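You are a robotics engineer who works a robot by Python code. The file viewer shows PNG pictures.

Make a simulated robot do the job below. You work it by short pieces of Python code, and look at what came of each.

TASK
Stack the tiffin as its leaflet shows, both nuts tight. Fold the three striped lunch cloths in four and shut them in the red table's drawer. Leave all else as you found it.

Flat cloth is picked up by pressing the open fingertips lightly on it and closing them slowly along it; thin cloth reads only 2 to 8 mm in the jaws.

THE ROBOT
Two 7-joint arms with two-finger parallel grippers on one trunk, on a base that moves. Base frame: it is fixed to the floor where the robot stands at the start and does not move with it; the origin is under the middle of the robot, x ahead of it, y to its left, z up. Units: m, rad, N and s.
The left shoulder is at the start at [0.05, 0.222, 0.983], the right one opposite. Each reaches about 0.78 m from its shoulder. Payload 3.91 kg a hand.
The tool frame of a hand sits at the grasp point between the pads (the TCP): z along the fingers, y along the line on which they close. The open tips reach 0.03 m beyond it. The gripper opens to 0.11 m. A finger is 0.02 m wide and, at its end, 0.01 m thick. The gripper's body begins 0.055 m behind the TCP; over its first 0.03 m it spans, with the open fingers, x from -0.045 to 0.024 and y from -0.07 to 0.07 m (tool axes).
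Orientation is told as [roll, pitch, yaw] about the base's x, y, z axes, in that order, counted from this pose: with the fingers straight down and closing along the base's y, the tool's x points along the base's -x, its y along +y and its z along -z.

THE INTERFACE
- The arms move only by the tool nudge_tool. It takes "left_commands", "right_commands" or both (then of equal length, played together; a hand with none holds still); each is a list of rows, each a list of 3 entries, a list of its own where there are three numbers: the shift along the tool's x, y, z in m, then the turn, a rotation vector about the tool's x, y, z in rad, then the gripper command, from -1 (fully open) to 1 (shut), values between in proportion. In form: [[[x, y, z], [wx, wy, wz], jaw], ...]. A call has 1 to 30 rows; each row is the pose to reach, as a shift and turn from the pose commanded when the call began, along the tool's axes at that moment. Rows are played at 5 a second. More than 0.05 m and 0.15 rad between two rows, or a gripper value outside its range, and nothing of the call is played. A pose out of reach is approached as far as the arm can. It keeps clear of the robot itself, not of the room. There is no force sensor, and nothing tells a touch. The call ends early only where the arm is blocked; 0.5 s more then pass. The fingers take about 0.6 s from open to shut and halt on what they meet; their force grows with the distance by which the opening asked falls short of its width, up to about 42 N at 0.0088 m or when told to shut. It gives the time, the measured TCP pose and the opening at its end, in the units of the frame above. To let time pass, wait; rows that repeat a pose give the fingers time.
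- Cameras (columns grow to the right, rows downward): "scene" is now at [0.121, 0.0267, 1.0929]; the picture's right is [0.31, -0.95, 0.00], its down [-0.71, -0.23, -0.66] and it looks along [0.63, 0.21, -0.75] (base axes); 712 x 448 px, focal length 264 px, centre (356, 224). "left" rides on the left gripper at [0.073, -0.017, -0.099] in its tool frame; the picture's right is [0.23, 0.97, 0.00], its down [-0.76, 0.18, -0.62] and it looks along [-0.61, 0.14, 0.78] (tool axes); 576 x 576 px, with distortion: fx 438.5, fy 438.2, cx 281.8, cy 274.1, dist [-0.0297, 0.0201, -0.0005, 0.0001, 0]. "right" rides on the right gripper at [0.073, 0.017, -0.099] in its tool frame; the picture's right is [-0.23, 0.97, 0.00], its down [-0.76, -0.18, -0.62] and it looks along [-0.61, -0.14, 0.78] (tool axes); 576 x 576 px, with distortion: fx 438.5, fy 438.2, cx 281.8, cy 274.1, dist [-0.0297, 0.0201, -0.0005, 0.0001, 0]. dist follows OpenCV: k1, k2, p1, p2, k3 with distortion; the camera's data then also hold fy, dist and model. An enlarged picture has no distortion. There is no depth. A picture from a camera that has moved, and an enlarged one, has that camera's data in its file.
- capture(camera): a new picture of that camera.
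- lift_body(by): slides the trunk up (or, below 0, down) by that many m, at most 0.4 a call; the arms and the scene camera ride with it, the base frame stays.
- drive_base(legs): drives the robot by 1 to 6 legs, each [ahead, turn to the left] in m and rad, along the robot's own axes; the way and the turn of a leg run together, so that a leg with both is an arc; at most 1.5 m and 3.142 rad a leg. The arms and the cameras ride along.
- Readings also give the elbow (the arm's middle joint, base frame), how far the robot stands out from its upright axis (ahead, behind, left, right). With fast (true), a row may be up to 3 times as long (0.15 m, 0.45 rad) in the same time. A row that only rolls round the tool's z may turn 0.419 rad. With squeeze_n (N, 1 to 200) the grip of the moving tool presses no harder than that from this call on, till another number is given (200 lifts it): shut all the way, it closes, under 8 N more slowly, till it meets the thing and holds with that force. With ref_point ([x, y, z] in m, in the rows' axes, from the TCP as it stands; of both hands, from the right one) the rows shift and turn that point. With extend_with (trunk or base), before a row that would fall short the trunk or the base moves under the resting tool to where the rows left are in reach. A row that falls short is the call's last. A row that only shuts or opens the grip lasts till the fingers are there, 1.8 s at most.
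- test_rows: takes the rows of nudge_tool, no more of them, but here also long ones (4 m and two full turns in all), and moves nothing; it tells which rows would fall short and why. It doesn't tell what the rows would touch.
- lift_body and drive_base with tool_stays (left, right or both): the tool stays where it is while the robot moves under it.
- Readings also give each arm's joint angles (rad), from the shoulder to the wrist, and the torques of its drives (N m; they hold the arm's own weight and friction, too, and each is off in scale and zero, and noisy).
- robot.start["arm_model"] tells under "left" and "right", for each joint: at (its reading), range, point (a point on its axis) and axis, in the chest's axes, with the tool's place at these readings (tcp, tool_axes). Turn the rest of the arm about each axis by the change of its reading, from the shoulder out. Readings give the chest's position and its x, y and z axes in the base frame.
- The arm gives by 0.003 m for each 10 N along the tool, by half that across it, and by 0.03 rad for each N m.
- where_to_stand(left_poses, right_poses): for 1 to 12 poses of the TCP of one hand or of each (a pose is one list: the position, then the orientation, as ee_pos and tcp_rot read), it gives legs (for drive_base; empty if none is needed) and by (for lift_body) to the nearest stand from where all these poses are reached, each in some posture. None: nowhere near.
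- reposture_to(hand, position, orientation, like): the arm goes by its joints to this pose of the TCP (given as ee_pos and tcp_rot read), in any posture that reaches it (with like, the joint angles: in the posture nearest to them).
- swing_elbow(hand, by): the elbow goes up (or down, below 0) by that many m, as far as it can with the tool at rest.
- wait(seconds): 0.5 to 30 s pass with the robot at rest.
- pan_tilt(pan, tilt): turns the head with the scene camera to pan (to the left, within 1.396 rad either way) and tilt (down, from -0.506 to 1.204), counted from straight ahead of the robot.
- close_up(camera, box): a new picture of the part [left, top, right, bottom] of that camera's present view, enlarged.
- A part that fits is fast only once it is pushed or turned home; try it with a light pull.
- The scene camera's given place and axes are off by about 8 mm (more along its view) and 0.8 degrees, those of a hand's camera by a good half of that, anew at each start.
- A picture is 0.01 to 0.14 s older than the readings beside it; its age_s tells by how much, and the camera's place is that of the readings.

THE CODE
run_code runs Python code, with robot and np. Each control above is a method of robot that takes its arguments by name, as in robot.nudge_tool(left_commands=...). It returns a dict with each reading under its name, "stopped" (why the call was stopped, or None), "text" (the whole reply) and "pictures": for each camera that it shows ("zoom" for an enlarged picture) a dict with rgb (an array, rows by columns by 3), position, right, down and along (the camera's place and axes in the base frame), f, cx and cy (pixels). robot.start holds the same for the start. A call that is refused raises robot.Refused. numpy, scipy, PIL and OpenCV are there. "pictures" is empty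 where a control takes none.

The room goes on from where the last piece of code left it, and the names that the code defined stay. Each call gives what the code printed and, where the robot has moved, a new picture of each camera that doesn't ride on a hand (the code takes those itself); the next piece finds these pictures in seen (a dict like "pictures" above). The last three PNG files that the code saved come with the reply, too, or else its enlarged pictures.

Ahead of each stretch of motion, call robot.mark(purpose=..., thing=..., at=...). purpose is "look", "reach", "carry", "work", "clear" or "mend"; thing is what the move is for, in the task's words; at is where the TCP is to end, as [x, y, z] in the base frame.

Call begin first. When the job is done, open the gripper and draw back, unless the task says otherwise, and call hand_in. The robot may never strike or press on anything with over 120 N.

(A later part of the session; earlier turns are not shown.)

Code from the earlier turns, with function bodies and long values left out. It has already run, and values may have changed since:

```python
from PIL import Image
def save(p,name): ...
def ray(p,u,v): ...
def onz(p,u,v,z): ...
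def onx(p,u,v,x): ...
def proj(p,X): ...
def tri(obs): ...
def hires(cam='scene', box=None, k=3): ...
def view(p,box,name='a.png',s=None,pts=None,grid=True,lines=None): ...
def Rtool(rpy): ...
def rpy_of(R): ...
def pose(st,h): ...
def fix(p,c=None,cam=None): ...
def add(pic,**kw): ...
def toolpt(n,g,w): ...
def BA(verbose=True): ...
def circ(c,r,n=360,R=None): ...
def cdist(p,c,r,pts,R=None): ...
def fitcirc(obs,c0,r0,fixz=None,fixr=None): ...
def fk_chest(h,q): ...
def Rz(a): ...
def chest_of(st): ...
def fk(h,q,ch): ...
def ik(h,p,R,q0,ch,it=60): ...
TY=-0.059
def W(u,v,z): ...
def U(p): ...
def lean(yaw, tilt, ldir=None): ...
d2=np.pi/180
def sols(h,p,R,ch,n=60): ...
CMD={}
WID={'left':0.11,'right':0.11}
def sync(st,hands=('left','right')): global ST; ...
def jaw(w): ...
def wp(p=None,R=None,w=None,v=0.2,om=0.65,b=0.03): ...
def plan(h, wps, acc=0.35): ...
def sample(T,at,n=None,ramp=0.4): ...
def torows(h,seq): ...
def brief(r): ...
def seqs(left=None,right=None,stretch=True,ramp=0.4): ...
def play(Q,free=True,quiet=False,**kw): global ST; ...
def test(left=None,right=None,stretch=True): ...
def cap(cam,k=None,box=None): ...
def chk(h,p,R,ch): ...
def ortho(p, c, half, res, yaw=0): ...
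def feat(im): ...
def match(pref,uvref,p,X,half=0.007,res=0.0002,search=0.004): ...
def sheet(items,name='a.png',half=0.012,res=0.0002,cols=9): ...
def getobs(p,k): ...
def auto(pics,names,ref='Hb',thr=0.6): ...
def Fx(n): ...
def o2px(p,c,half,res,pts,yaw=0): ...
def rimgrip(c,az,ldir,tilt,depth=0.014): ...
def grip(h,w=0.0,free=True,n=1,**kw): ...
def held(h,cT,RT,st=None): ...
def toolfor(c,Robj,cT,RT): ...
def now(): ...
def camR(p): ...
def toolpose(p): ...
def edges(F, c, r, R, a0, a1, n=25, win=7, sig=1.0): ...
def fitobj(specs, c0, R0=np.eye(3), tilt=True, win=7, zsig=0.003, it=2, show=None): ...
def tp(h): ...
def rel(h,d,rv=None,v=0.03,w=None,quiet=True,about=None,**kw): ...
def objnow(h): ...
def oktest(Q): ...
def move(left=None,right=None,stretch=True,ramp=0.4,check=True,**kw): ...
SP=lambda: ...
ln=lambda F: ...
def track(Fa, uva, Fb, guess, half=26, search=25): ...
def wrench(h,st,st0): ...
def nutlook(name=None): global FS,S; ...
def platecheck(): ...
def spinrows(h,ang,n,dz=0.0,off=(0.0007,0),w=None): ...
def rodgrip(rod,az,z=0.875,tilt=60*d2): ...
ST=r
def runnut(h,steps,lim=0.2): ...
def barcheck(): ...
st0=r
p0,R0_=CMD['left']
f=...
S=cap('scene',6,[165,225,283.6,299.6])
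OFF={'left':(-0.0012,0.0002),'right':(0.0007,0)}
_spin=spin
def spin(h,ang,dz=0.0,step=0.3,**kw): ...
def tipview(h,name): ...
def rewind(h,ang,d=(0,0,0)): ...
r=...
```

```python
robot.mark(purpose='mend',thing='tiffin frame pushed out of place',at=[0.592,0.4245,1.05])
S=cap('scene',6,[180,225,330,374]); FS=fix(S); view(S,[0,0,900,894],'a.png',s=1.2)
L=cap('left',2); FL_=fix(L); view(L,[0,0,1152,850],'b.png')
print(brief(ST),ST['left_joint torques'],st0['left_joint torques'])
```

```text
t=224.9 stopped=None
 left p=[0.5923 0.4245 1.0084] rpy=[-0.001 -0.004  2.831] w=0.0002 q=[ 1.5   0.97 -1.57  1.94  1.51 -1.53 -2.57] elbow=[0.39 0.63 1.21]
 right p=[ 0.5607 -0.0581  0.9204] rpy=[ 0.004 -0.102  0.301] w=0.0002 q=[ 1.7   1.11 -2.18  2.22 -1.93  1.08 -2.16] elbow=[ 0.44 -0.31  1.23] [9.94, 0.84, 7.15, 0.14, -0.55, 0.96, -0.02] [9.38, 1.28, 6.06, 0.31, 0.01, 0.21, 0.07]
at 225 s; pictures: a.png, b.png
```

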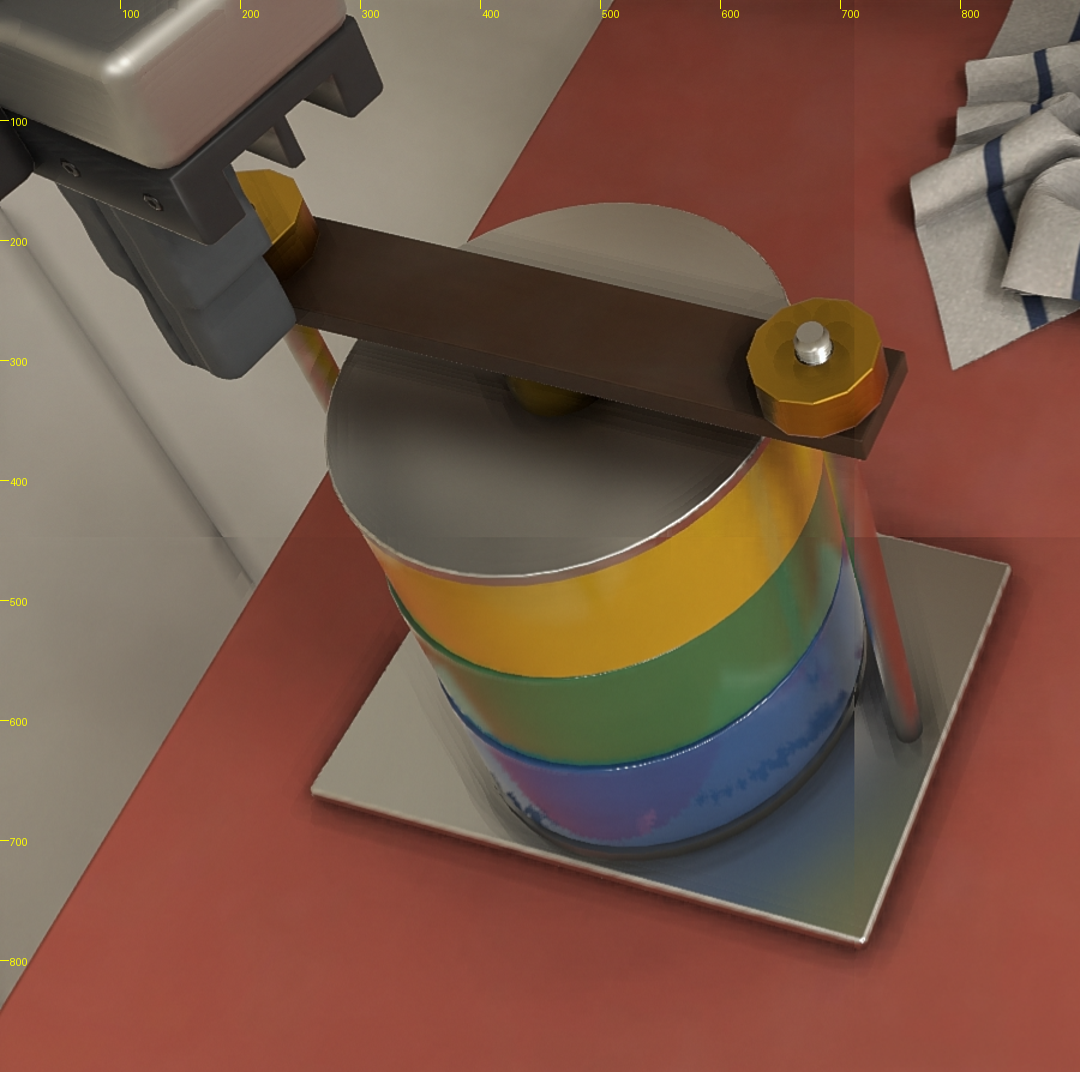

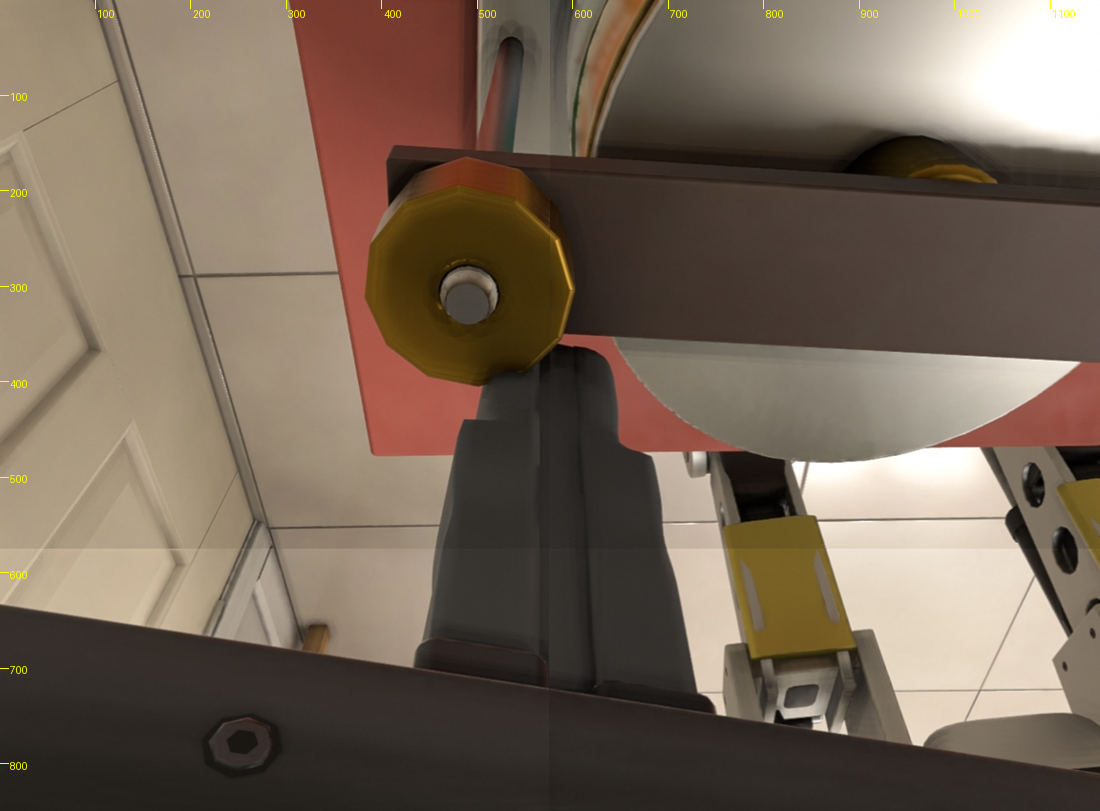

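```python
print('plate',[onz(FS,u/1.2,v/1.2,0.8056) for u,v in ((312,789),(864,938),(1010,565))])
print('right tip',onz(FS,811/1.2,334/1.2,0.9965))
k=1152/1100; print('left tip',onz(FL_,467.5*k,303*k,0.9965))
p0,R0_=CMD['left']
r=move(left=[wp(p0+[-0.003,0,0.002],v=0.03,b=0.001),wp(p0+[-0.003,0,0.032],v=0.08)],free=True,ramp=0.2)
S=cap('scene',6,[180,215,330,364]); FS=fix(S); view(S,[0,0,900,894],'a.png',s=1.2)
L=cap('left',2); FL_=fix(L); view(L,[0,0,1152,850],'b.png')
```

```text
plate [array([0.5624, 0.4527, 0.8056]), array([0.5387, 0.2862, 0.8056]), array([0.653 , 0.2692, 0.8056])]
right tip [0.596  0.2871 0.9965]
left tip [0.6191 0.4304 0.9965]
left rows 4 err mm [ 0.3  0.6 -0.4] mrad [-4. -3.  6.]
t=226.1 stopped=None
 left p=[0.5912 0.4258 1.0415] rpy=[-0.001  0.001  2.836] w=0.0002 q=[ 1.6   0.99 -1.57  1.96  1.59 -1.58 -2.56] elbow=[0.4  0.63 1.23]
 right p=[ 0.561  -0.0581  0.9202] rpy=[ 0.004 -0.102  0.301] w=0.0002 q=[ 1.71  1.11 -2.18  2.23 -1.92  1.09 -2.16] elbow=[ 0.44 -0.3   1.23]
at 226 s; pictures: scene, a.png, b.png
```

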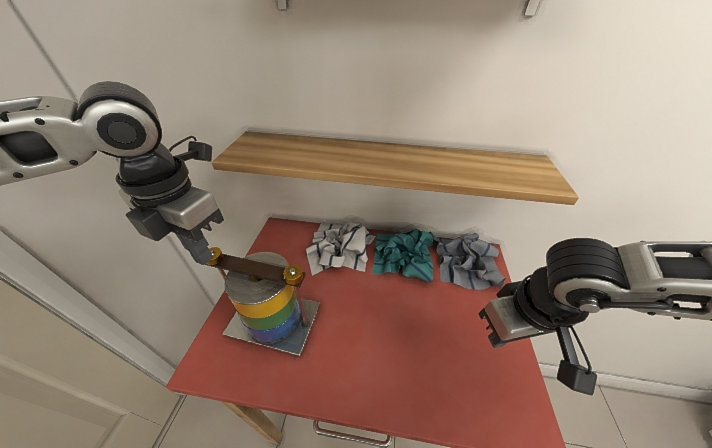

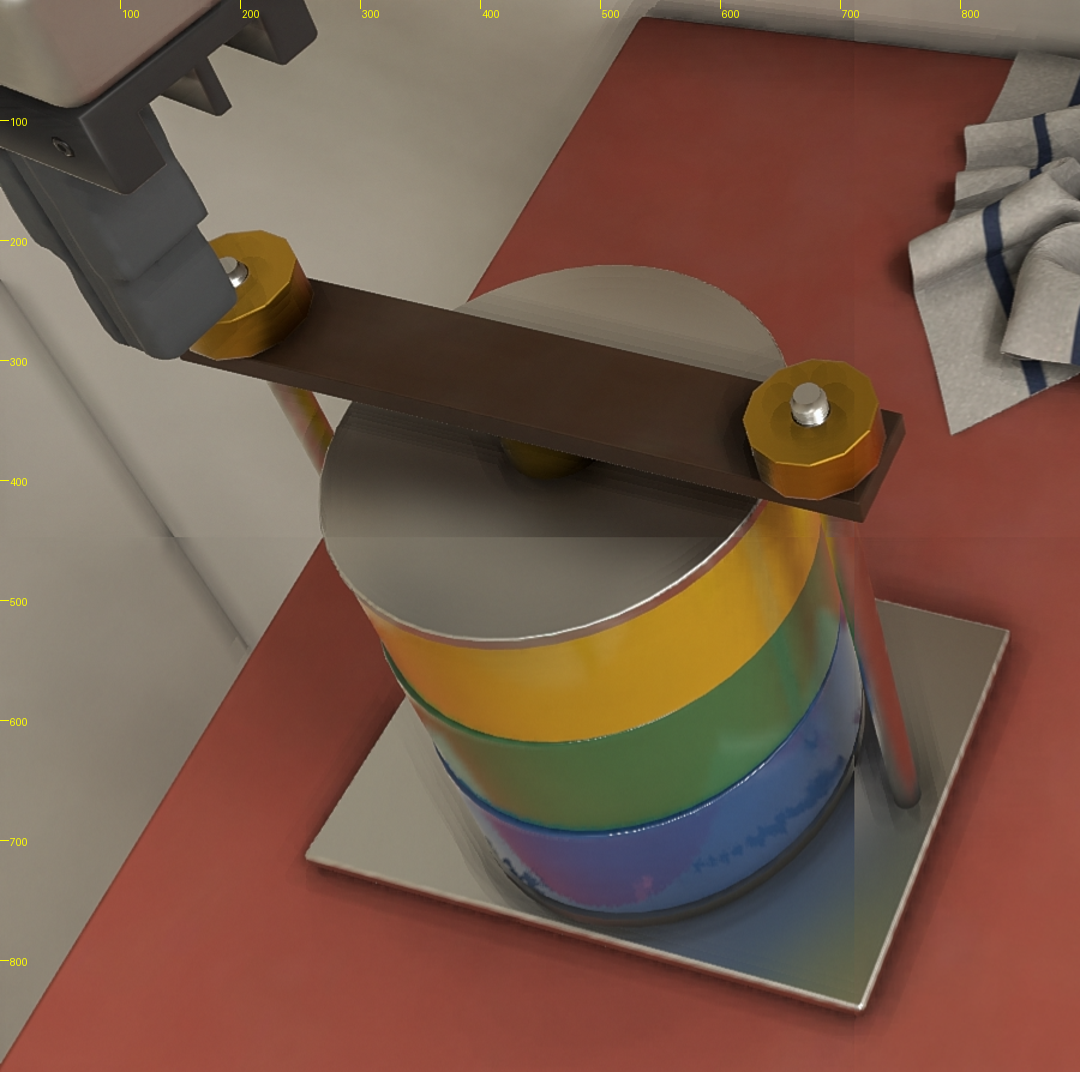

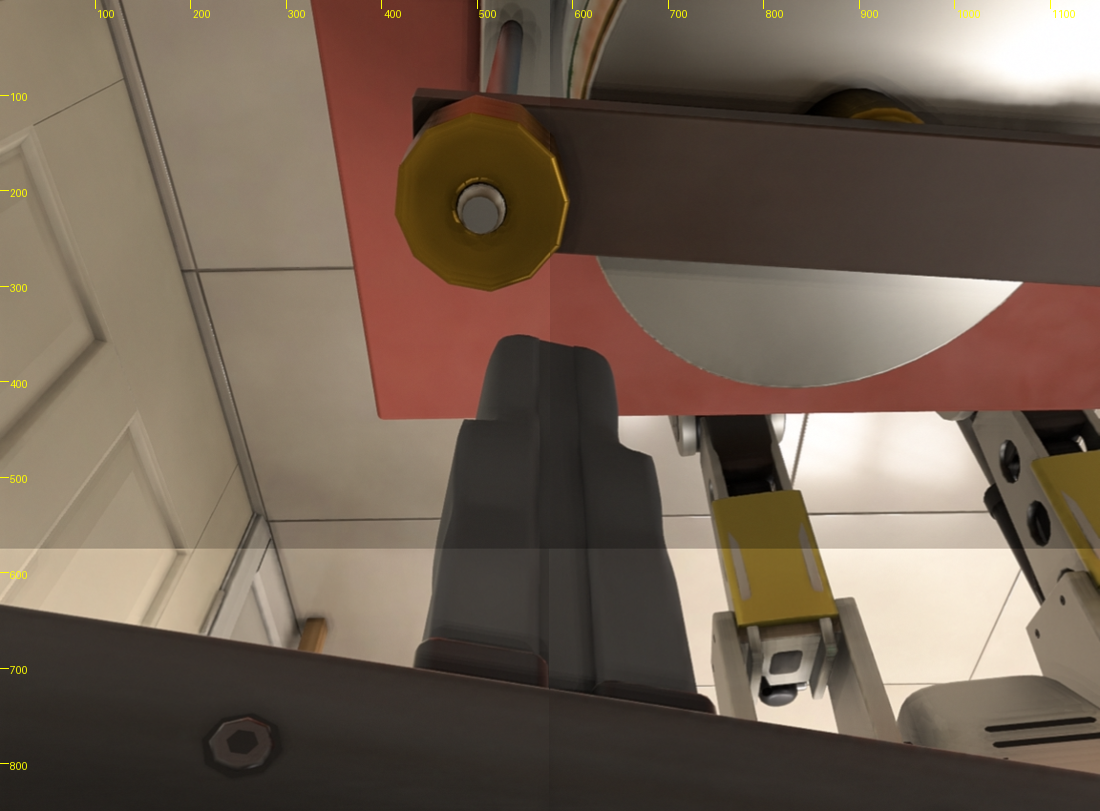

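```python
pl=[onz(FS,u/1.2,v/1.2,0.8056) for u,v in ((306,856),(862,1006),(1009,632))]; print('plate',pl)
RR=onz(FS,807/1.2,395/1.2,0.9965); print('right tip',RR,'left tip scene',onz(FS,227/1.2,264/1.2,0.9965))
RL=onz(FL_,479.5*k,214*k,0.9965); p,R=toolpose(L); print('left tip',RL,p)
cs=[onz(FL_,u*k,v*k,0.9925) for u,v in ((474,112),(519,119),(555,153),(567,203),(557,248),(530,279),(489,291))]
hc=onz(FL_,482*k,206*k,0.9925)
az=np.array([np.arctan2(*(c_-hc)[[1,0]]) for c_ in cs]); fl=np.angle(np.mean(np.exp(12j*az)))/12+np.pi/12; print(np.round(az,2),fl)
ex=(pl[2]-pl[1])/np.linalg.norm(pl[2]-pl[1]); ey=(pl[0]-pl[1])/np.linalg.norm(pl[0]-pl[1])
tipP=pl[1]+0.016*ex+0.016*ey; RP=lean(0.72,35*d2); pP=tipP+[0,0,0.0057]-0.0304*RP[:,2]; print(tipP,pP)
yaw_now=rpy_of(CMD['left'][1])[2]
cand=[a for a in np.arange(4.9,5.45,0.001) if abs(np.angle(np.exp(12j*(yaw_now+a-fl))))<0.007]; ang=cand[0]; print(ang)
tgt=CMD['left'][0]+np.r_[(RL-p)[:2],0]; print(tgt)
OFF['left']=(0,0)
n=16; rows=[]; p0,R0_=CMD['left']; fr=np.r_[0.5,np.ones(n-2),0.5].cumsum()/(n-1)
for f in fr: rows.append([(R0_.T@(tgt-p0)*min(1,f*1.5)).tolist(),[0,0,float(-ang*f)],jaw(0.044)])
Q={'right':sample(*plan('right',[wp(pP+[-0.03,-0.08,0.07],RP,0.0,b=0.05),wp(pP+[-0.004,-0.004,0.025],v=0.12,b=0.01),wp(pP+[0,0,0.006],v=0.06)]),n=n)}
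t=oktest(Q); print(t); assert 'short' not in t
robot.mark(purpose='reach',thing='near nut, and the base plate to steady it',at=[tgt[0],tgt[1],1.0135])
r=robot.nudge_tool(left_commands=rows,right_commands=torows('right',Q['right'])); sync(r); WID['left']=0.044; print(brief(r)); stP=r
L=cap('left',2); FL_=fix(L); view(L,[300,100,850,650],'a.png')
S=cap('scene',6,[220,290,338.6,364.6]); save(S,'b.png')
```

```text
plate [array([0.5621, 0.4528, 0.8056]), array([0.5384, 0.2862, 0.8056]), array([0.6525, 0.2691, 0.8056])]
right tip [0.5961 0.2874 0.9965] left tip scene [0.619  0.4338 0.9965]
left tip [0.619  0.4329 0.9965] [0.5913 0.425  1.0406]
[-0.03 -0.52 -1.04 -1.61 -2.16 -2.66  3.11] 0.23150824398314682
[0.5565 0.2996 0.8056] [0.5434 0.2882 0.8362]
5.249000000000117
[0.6188 0.4336 1.0415]
every row is in reach
Traceback (most recent call last):
  File "code86", line 19, in <module>
    r=robot.nudge_tool(left_commands=rows,right_commands=torows('right',Q['right'])); sync(r); WID['left']=0.044; print(brief(r)); stP=r
Refused: row 2 steps farther than a row can; nothing moved
at 226 s; pictures: scene
```

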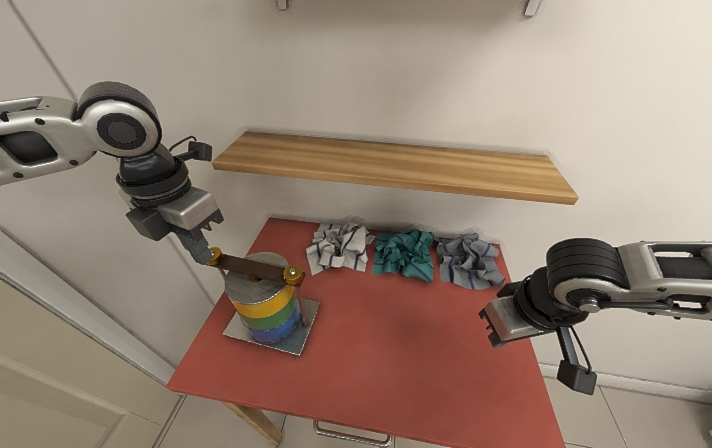

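```python
rows=[]; sh=R0_.T@(tgt-p0)
angs=[0.05,0.19,0.33]+list(np.linspace(0.33,ang-0.15,13)[1:])+[ang]
for i,a in enumerate(angs): rows.append([(sh*min(1,(i+1)/3)).tolist(),[0,0,float(-a)],jaw(0.044)])
print(len(rows),np.diff(angs).max(),max(np.linalg.norm(np.diff([q[0] for q in Q['right']],axis=0),axis=1)))
r=robot.nudge_tool(left_commands=rows,right_commands=torows('right',Q['right'])); sync(r); WID['left']=0.044; print(brief(r)); stP=r
L=cap('left',2); FL_=fix(L); view(L,[300,100,850,650],'a.png')
S=cap('scene',6,[220,290,338.6,364.6]); save(S,'b.png')
```

```text
16 0.3974166666666772 0.035719624165374414
t=229.7 stopped=None
 left p=[0.6203 0.4323 1.0407] rpy=[ 0.002 -0.001  1.797] w=0.0434 q=[ 1.61  0.94 -1.59  1.83  1.6  -1.58  2.6 ] elbow=[0.4  0.63 1.23]
 right p=[0.5435 0.2886 0.8411] rpy=[-0.006 -0.611  0.724] w=0.0002 q=[ 1.21  0.06 -2.04  1.76 -2.71  1.09 -1.61] elbow=[ 0.55 -0.03  1.11]
at 230 s; pictures: scene, a.png, b.png
```

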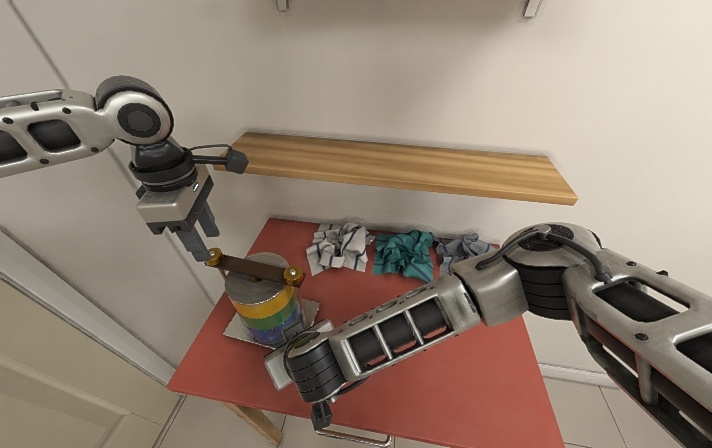

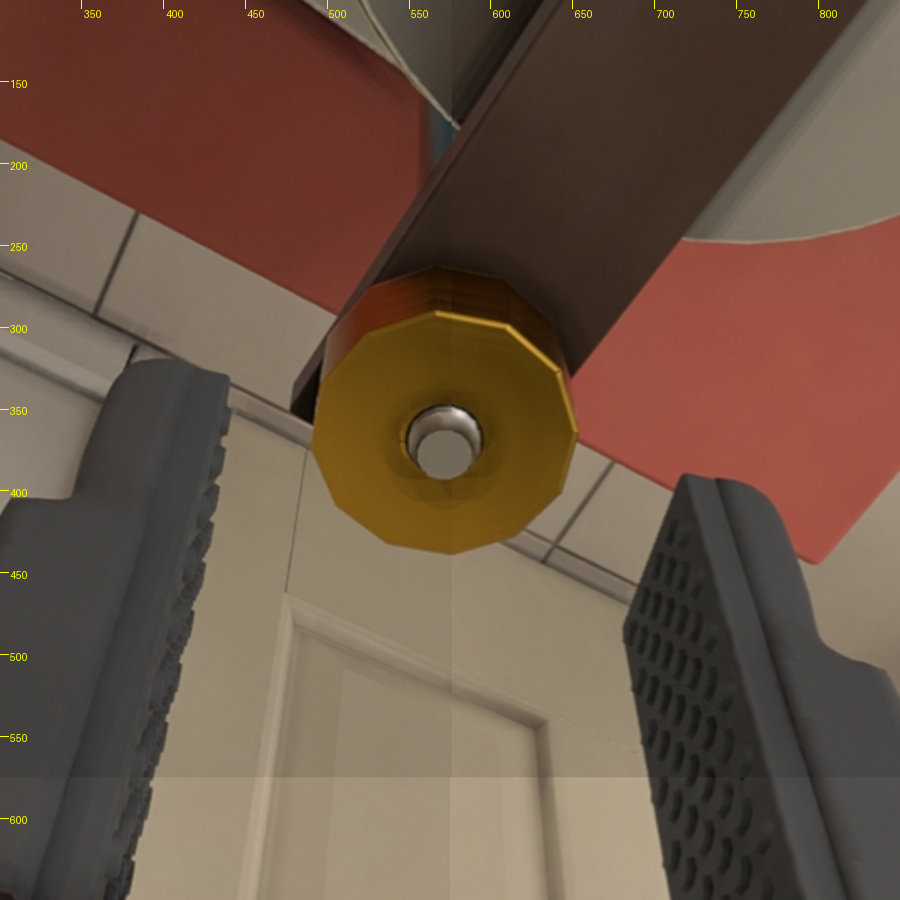

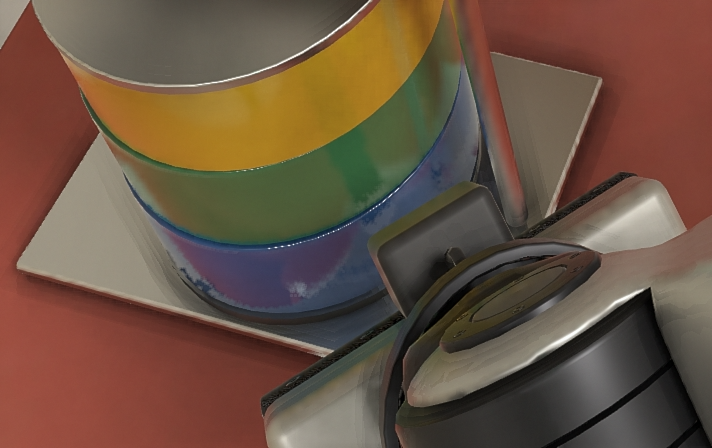

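```python
s_=900/550; p,R=toolpose(L); t_=onz(FL_,300+445/s_,100+454/s_,0.9965); print(t_,p)
d=np.r_[(t_-p)[:2],1.0138-(p[2]+ST['left_ee_pos'][2])/2]; print(d)
r=move(left=[wp(CMD['left'][0]+d,v=0.05)],right=[wp(CMD['right'][0]+[0,0,-0.009],v=0.02)],free=False,ramp=0.2)
print('right force',wrench('right',r,stP))
r=grip('left',0.0,free=False,quiet=True); print(r['left_grip_width']); assert r['left_grip_width']>0.025
Splate0=fix(cap('scene',6,[215,290,333.6,364.6]))
def platecheck():
    F=fix(cap('scene',6,[215,290,333.6,364.6])); out=[]
    for X in (pl[0],pl[2]):
        u0=proj(Splate0,X); uv,sc=track(Splate0,u0,F,u0,half=14,search=30); out.append(np.round((onz(F,*uv,X[2])-onz(Splate0,*u0,X[2]))[:2]*1000,1).tolist()+[round(sc,2)])
    return out
robot.mark(purpose='work',thing='near nut on the left rod',at=[t_[0],t_[1],1.013])
done=0
for a in [3.6,1.636]:
    r=spin('left',a,dz=-a*0.0002,step=0.41); done+=a
    if abs(r['left_joint torques'][6])>0.2 or r['stopped']: break
print(platecheck()); Z=tipview('left','a.png'); L=cap('left',2); view(L,[300,100,850,650],'b.png')
```

```text
[0.6169 0.43   0.9965] [0.6182 0.4304 1.0409]
[-0.0013 -0.0004 -0.027 ]
left rows 4 err mm [-1.5  0.2  1.7] mrad [ 0. -1. -0.]
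right rows 4 err mm [-0.6 -0.6  6.5] mrad [ 5. -7. -4.]
t=231.0 stopped=None
 left p=[0.6175 0.4321 1.0154] rpy=[ 0.001 -0.001  1.797] w=0.0434 q=[ 1.55  0.94 -1.61  1.83  1.55 -1.52  2.61] elbow=[0.4  0.63 1.22]
 right p=[0.5429 0.288  0.8386] rpy=[-0.007 -0.62   0.721] w=0.0002 q=[ 1.2   0.06 -2.04  1.75 -2.73  1.08 -1.61] elbow=[ 0.55 -0.04  1.11]
right force [-0.6391 -3.2295 15.1696 -0.2389  0.3571  0.0038]
0.0277
spin 3.6 t 234.0 None p [0.6173 0.4351 1.0134] err [-1.7  3.2  0.4] lag [ 0.005 -0.007  0.009] q7 -0.983 tau7 -0.03 w 0.027
spin 1.64 t 235.3 None p [0.6176 0.4346 1.0131] err [-1.4  2.7  0.5] lag [-0.    -0.007  0.01 ] q7 -2.621 tau7 -0.18 w 0.0271
[[0.0, -0.0, 0.98], [0.0, -0.2, 0.97]]
at 235 s; pictures: scene, a.png, b.png
```

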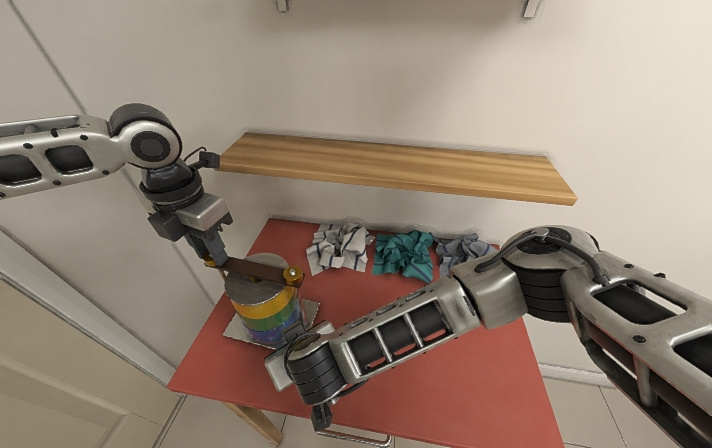

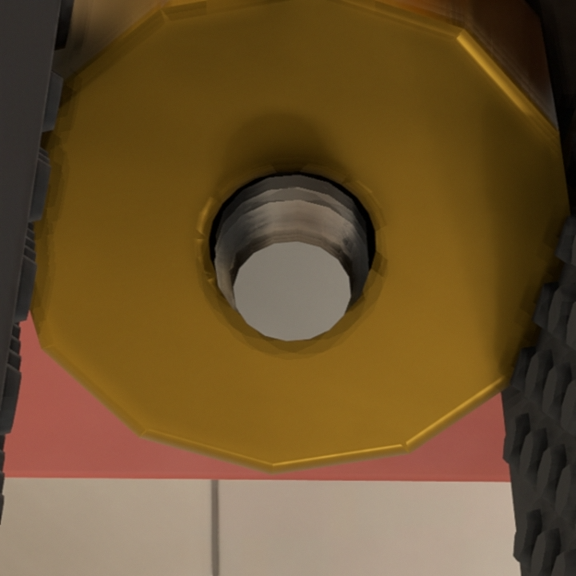

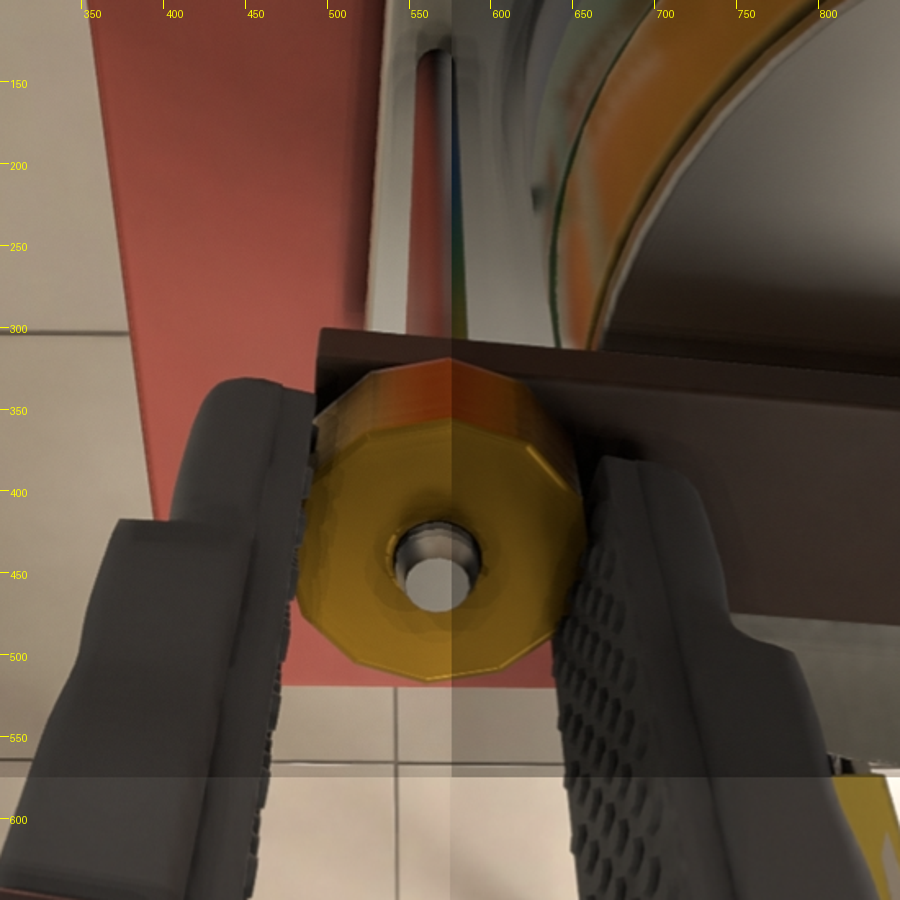

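```python
def rewind(h,ang,d=(0,0,0)):
    p0,R0_=CMD[h]
    play({h:[(p0+np.array(d),R0_,0.044)]*2},free=False,quiet=True)
    r=spin(h,-ang,step=0.41); pc=platecheck(); print('   plate',pc)
    assert max(abs(v) for q in pc for v in q[:2])<1.5
    r=grip(h,0.0,free=False,quiet=True); assert r[h+'_grip_width']>0.025; return r
r=rewind('left',5.236,d=(-0.0003,0.0015,0.001)); st1=r; print(r['left_ee_pos'],r['left_joint torques'])
done=0
for a in [2.6,1.0,0.8,0.836]:
    r=spin('left',a,dz=-a*0.0002,step=0.41); done+=a; print('   ',r['left_joint torques'])
    if abs(r['left_joint torques'][6])>0.3 or r['stopped']: break
print(done,platecheck()); Z=tipview('left','a.png')
```

```text
spin -5.24 t 239.6 None p [0.6178 0.4346 1.0137] err [-0.9  1.2  0.1] lag [-0.004  0.003  0.007] q7 2.611 tau7 0.03 w 0.044
   plate [[0.2, -0.1, 0.98], [0.0, -0.2, 0.96]]
[0.6172, 0.4349, 1.0134] [10.79, 1.75, 6.8, 0.52, 0.11, 0.25, 0.04]
spin 2.6 t 242.6 None p [0.6173 0.434  1.0132] err [-1.4  0.6  0.1] lag [ 0.007 -0.     0.017] q7 0.026 tau7 -0.42 w 0.0272
    [10.51, 0.39, 6.35, 1.2, 0.32, 0.06, -0.42]
2.6 [[0.1, -0.1, 0.99], [-0.0, -0.0, 0.96]]
at 243 s; pictures: scene, a.png
```

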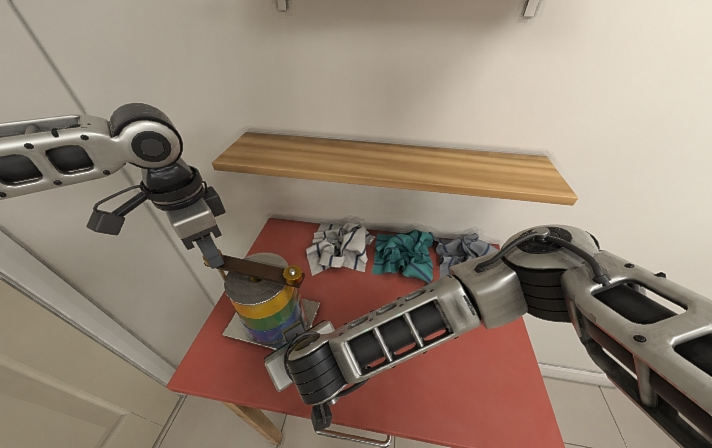

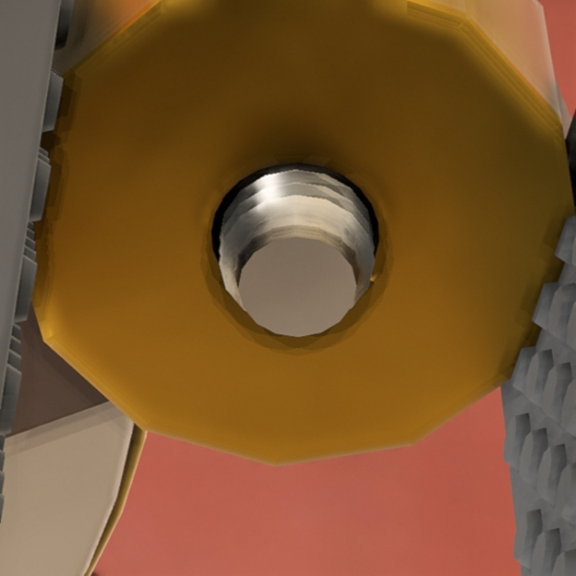

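```python
ims=[Z['rgb']]
for a in [0.4]*6:
    r=spin('left',a,dz=-a*0.0001,step=0.2); done+=a; pc=platecheck(); print('   ',pc)
    ims.append(tipview('left','a.png')['rgb'])
    if abs(r['left_joint torques'][6])>0.8 or r['stopped'] or r['left_grip_width']>0.0285 or max(abs(v) for q in pc for v in q[:2])>1.5: break
while len(ims)<8: ims.append(0*ims[0])
Image.fromarray(np.concatenate([np.concatenate(ims[:4],1),np.concatenate(ims[4:8],1)],0)).resize((1152,576)).save('a.png')
print(done)
```

```text
spin 0.4 t 243.4 None p [0.6171 0.4341 1.0131] err [-1.6  0.7  0. ] lag [0.009 0.    0.031] q7 -0.36 tau7 -0.75 w 0.0271
    [[0.2, -0.0, 0.99], [-0.0, -0.1, 0.95]]
spin 0.4 t 244.1 None p [0.6176 0.4333 1.0131] err [-1.1 -0.1  0.1] lag [ 0.006 -0.007  0.017] q7 -0.773 tau7 -0.25 w 0.0289
    [[0.1, -0.0, 0.98], [-0.0, -0.2, 0.95]]
3.4
at 244 s; pictures: scene, a.png
```

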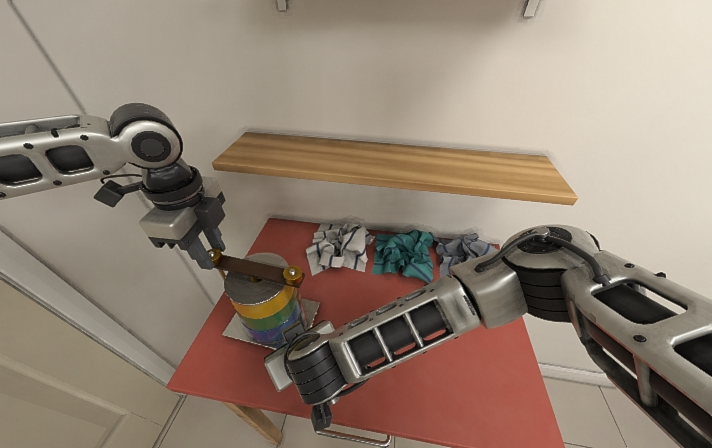

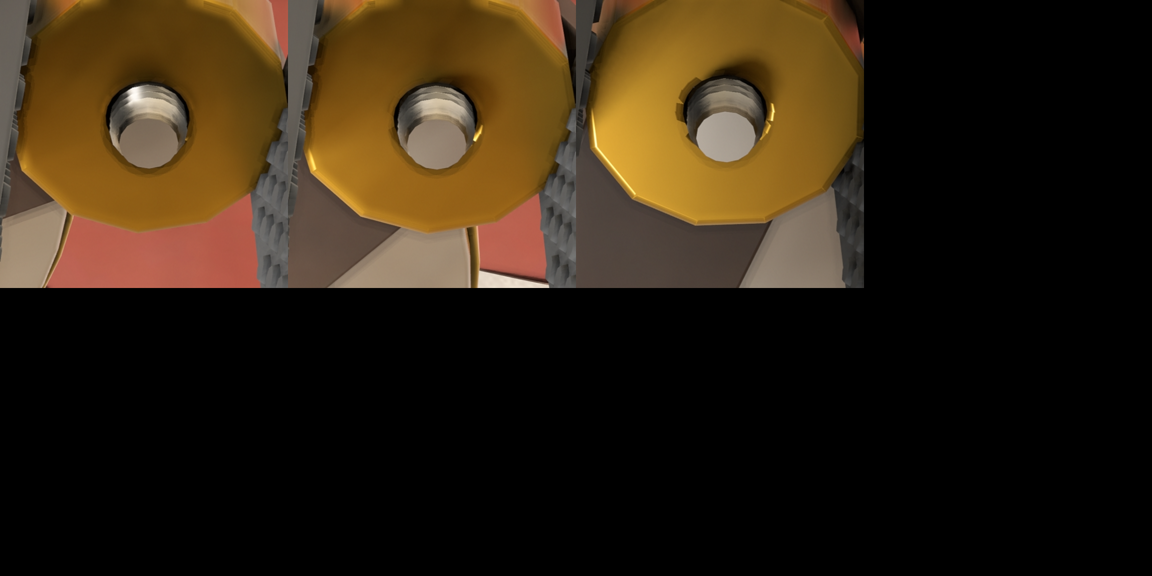

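```python
robot.mark(purpose='reach',thing='far nut on the right rod',at=[RR[0],RR[1],1.0125])
p0=CMD['right'][0]
r=move(right=[wp(p0+[-0.005,-0.005,0.03],v=0.08,b=0.01),wp([0.525,0.225,0.94],lean(0.9,0.35),v=0.18,b=0.04),wp([0.55,0.225,1.055],lean(1.05,0.05),0.044,v=0.18,b=0.03),wp([RR[0],RR[1],1.052],lean(1.1,0),v=0.1,b=0.005),wp([RR[0],RR[1],1.040],v=0.05)])
Rr=cap('right',2); FR_=fix(Rr); view(Rr,[300,100,850,650],'a.png')
S=cap('scene',6,[180,215,330,364]); view(S,[0,0,900,894],'b.png',s=1.2)
```

```text
right rows 16 err mm [-0.6 -1.4  0.2] mrad [1. 2. 2.]
t=247.9 stopped=None
 left p=[0.6177 0.4334 1.0132] rpy=[ 0.     0.    -1.599] w=0.0290 q=[ 1.57  0.94 -1.63  1.84  1.55 -1.51 -0.79] elbow=[0.4  0.63 1.22]
 right p=[0.5955 0.286  1.0402] rpy=[0.002 0.    1.102] w=0.0440 q=[ 1.71 -0.05 -1.71  1.4  -1.4   1.45 -2.73] elbow=[0.56 0.   1.26]
at 248 s; pictures: scene, a.png, b.png
```

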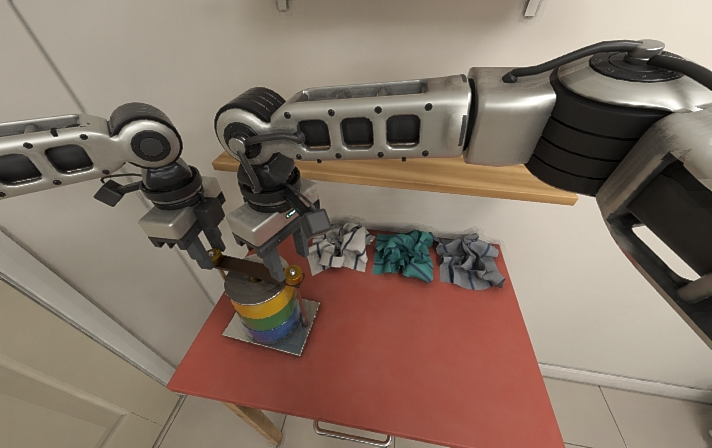

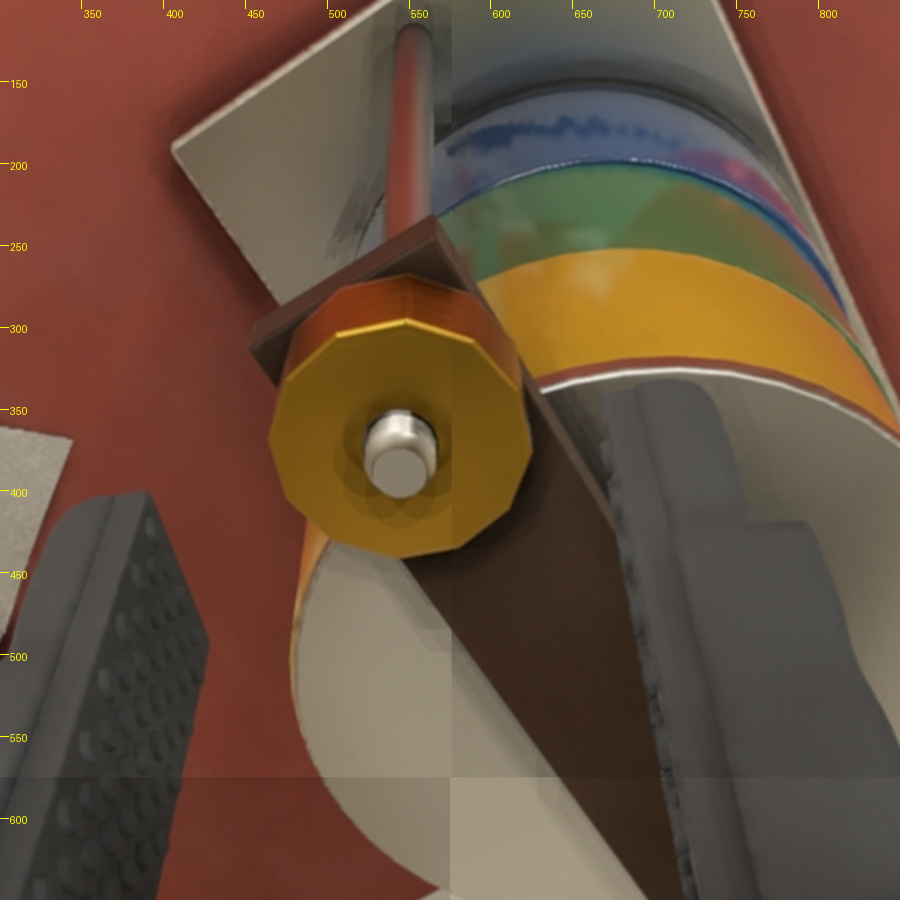

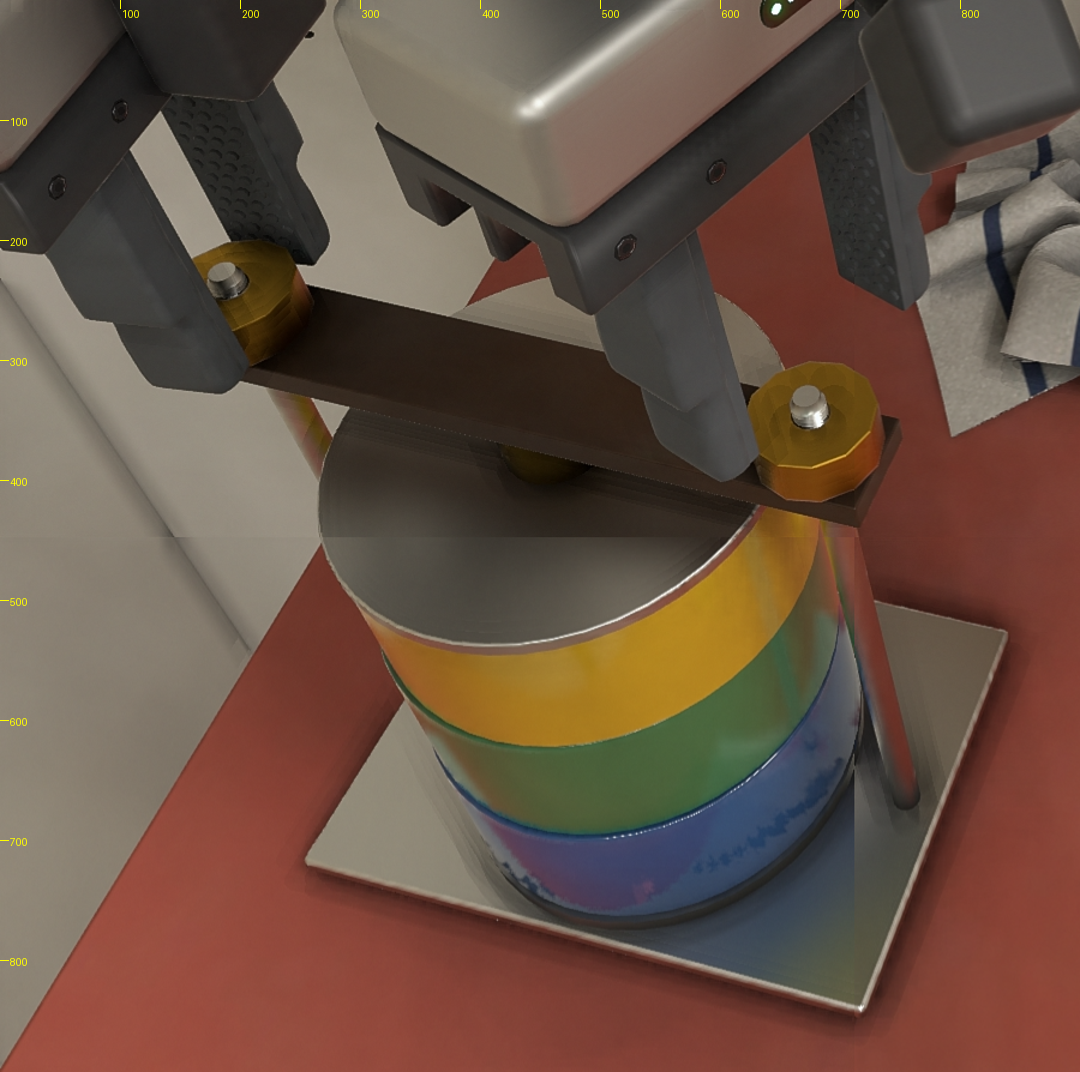

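```python
s_=900/550; px=lambda u,v:(300+u/s_,100+v/s_)
p,R=toolpose(Rr); t_=onz(FR_,*px(399,473),0.9965); print(t_,p)
hc=onz(FR_,*px(400,443),0.9897)
cs=[onz(FR_,*px(u,v),0.9897) for u,v in ((407,320),(337,334),(474,340),(268,438),(533,450),(401,558),(458,548),(286,498))]
az=np.array([np.arctan2(*(c_-hc)[[1,0]]) for c_ in cs]); fl=np.angle(np.mean(np.exp(12j*az)))/12+np.pi/12; yw=fl+np.round((1.1-fl)/(np.pi/6))*np.pi/6; print(yw)
d=np.r_[(t_-p)[:2],1.0125-(p[2]+ST['right_ee_pos'][2])/2]; print(d)
r=move(right=[wp(CMD['right'][0]+d,lean(yw,0),v=0.05)],free=False,ramp=0.2,quiet=True)
r=grip('right',0.0,free=False,quiet=True); w0=r['right_grip_width']; print(w0,r['right_ee_pos']); assert w0>0.025
OFF['right']=(0,0)
robot.mark(purpose='work',thing='far nut on the right rod',at=[RR[0],RR[1],1.0125])
ims=[tipview('right','a.png')['rgb']]; done=0
for a in [0.12,0.15,0.2,0.25,0.25]:
    r=spin('right',a,step=0.2); done+=a; pc=platecheck(); print('   ',pc)
    ims.append(tipview('right','a.png')['rgb'])
    if abs(r['right_joint torques'][6])>0.72 or r['stopped'] or r['right_grip_width']>w0+0.001 or max(abs(v) for q in pc for v in q[:2])>2: break
while len(ims)<6: ims.append(0*ims[0])
Image.fromarray(np.concatenate([np.concatenate(ims[:3],1),np.concatenate(ims[3:6],1)],0)).resize((1152,768)).save('a.png')
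print(done)
```

```text
[0.5967 0.287  0.9965] [0.5962 0.2859 1.0394]
1.0875281895386657
[ 0.0005  0.0011 -0.0273]
0.0273 [0.5971, 0.287, 1.0129]
spin 0.12 t 250.5 None p [0.5972 0.2871 1.0129] err [ 1.2 -0.   0. ] lag [0.002 0.001 0.002] q7 -2.595 tau7 0.22 w 0.0272
    [[0.0, -0.1, 0.98], [-0.1, -0.1, 0.96]]
spin 0.15 t 251.0 None p [0.5963 0.2874 1.0127] err [ 0.3  0.3 -0.2] lag [-0.003  0.003  0.022] q7 -2.459 tau7 0.58 w 0.028
    [[0.2, 0.1, 0.99], [-0.3, -0.2, 0.94]]
spin 0.2 t 251.5 None p [0.596  0.2872 1.0127] err [-0.   0.1 -0.2] lag [-0.002  0.003  0.015] q7 -2.251 tau7 0.35 w 0.0289
    [[0.2, 0.0, 0.99], [-0.3, -0.3, 0.93]]
0.47000000000000003
at 251 s; pictures: scene, a.png
```

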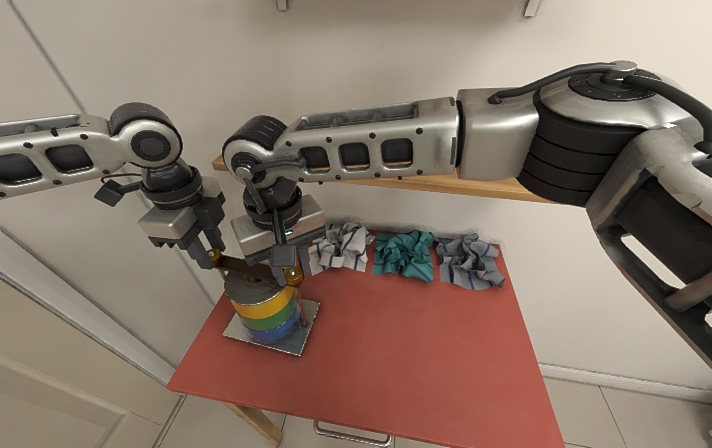

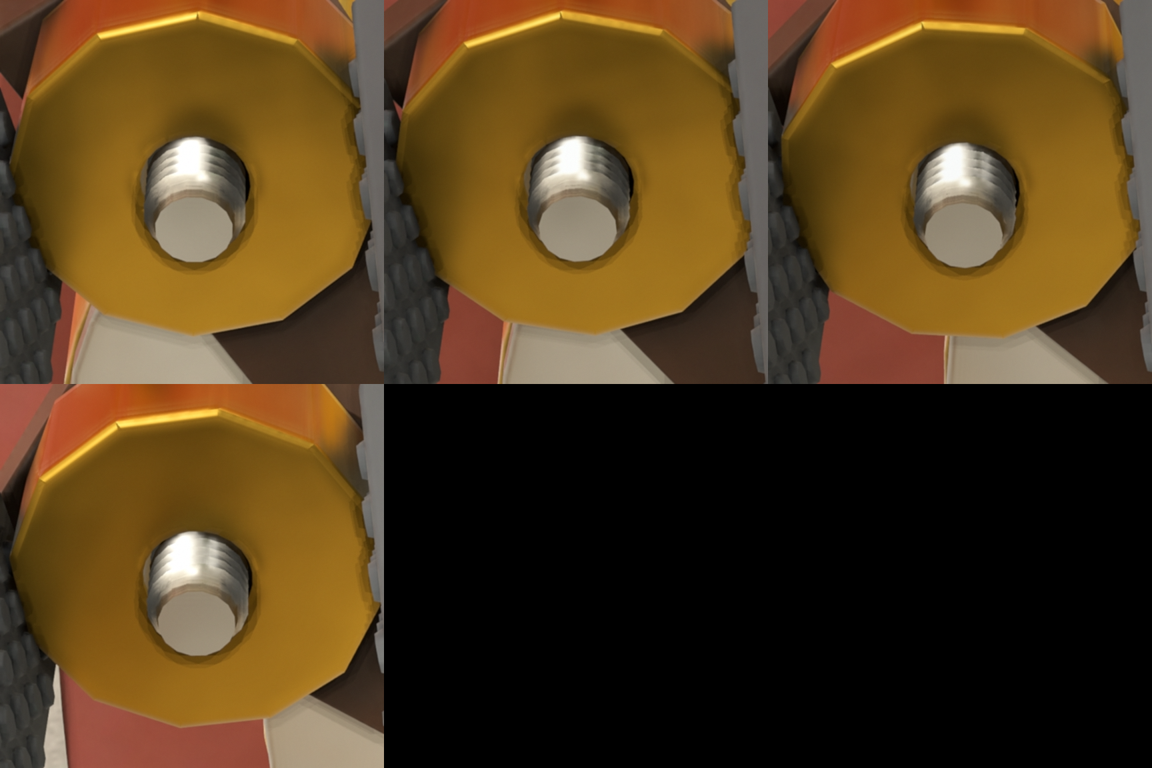

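```python
C0=cap('scene',6,[295,210,532,300]); FC0=fix(C0)
save(C0,'a.png')
im=ortho(Fx('Re'),W(0.37,-0.07,0.802),(0.12,0.30),0.0005,TY); Image.fromarray(im).save('b.png')
im=ortho(FC0,W(0.37,-0.07,0.802),(0.12,0.30),0.0005,TY); Image.fromarray(im).save('c.png')
```

```text
at 251 s; pictures: a.png, b.png, c.png
```

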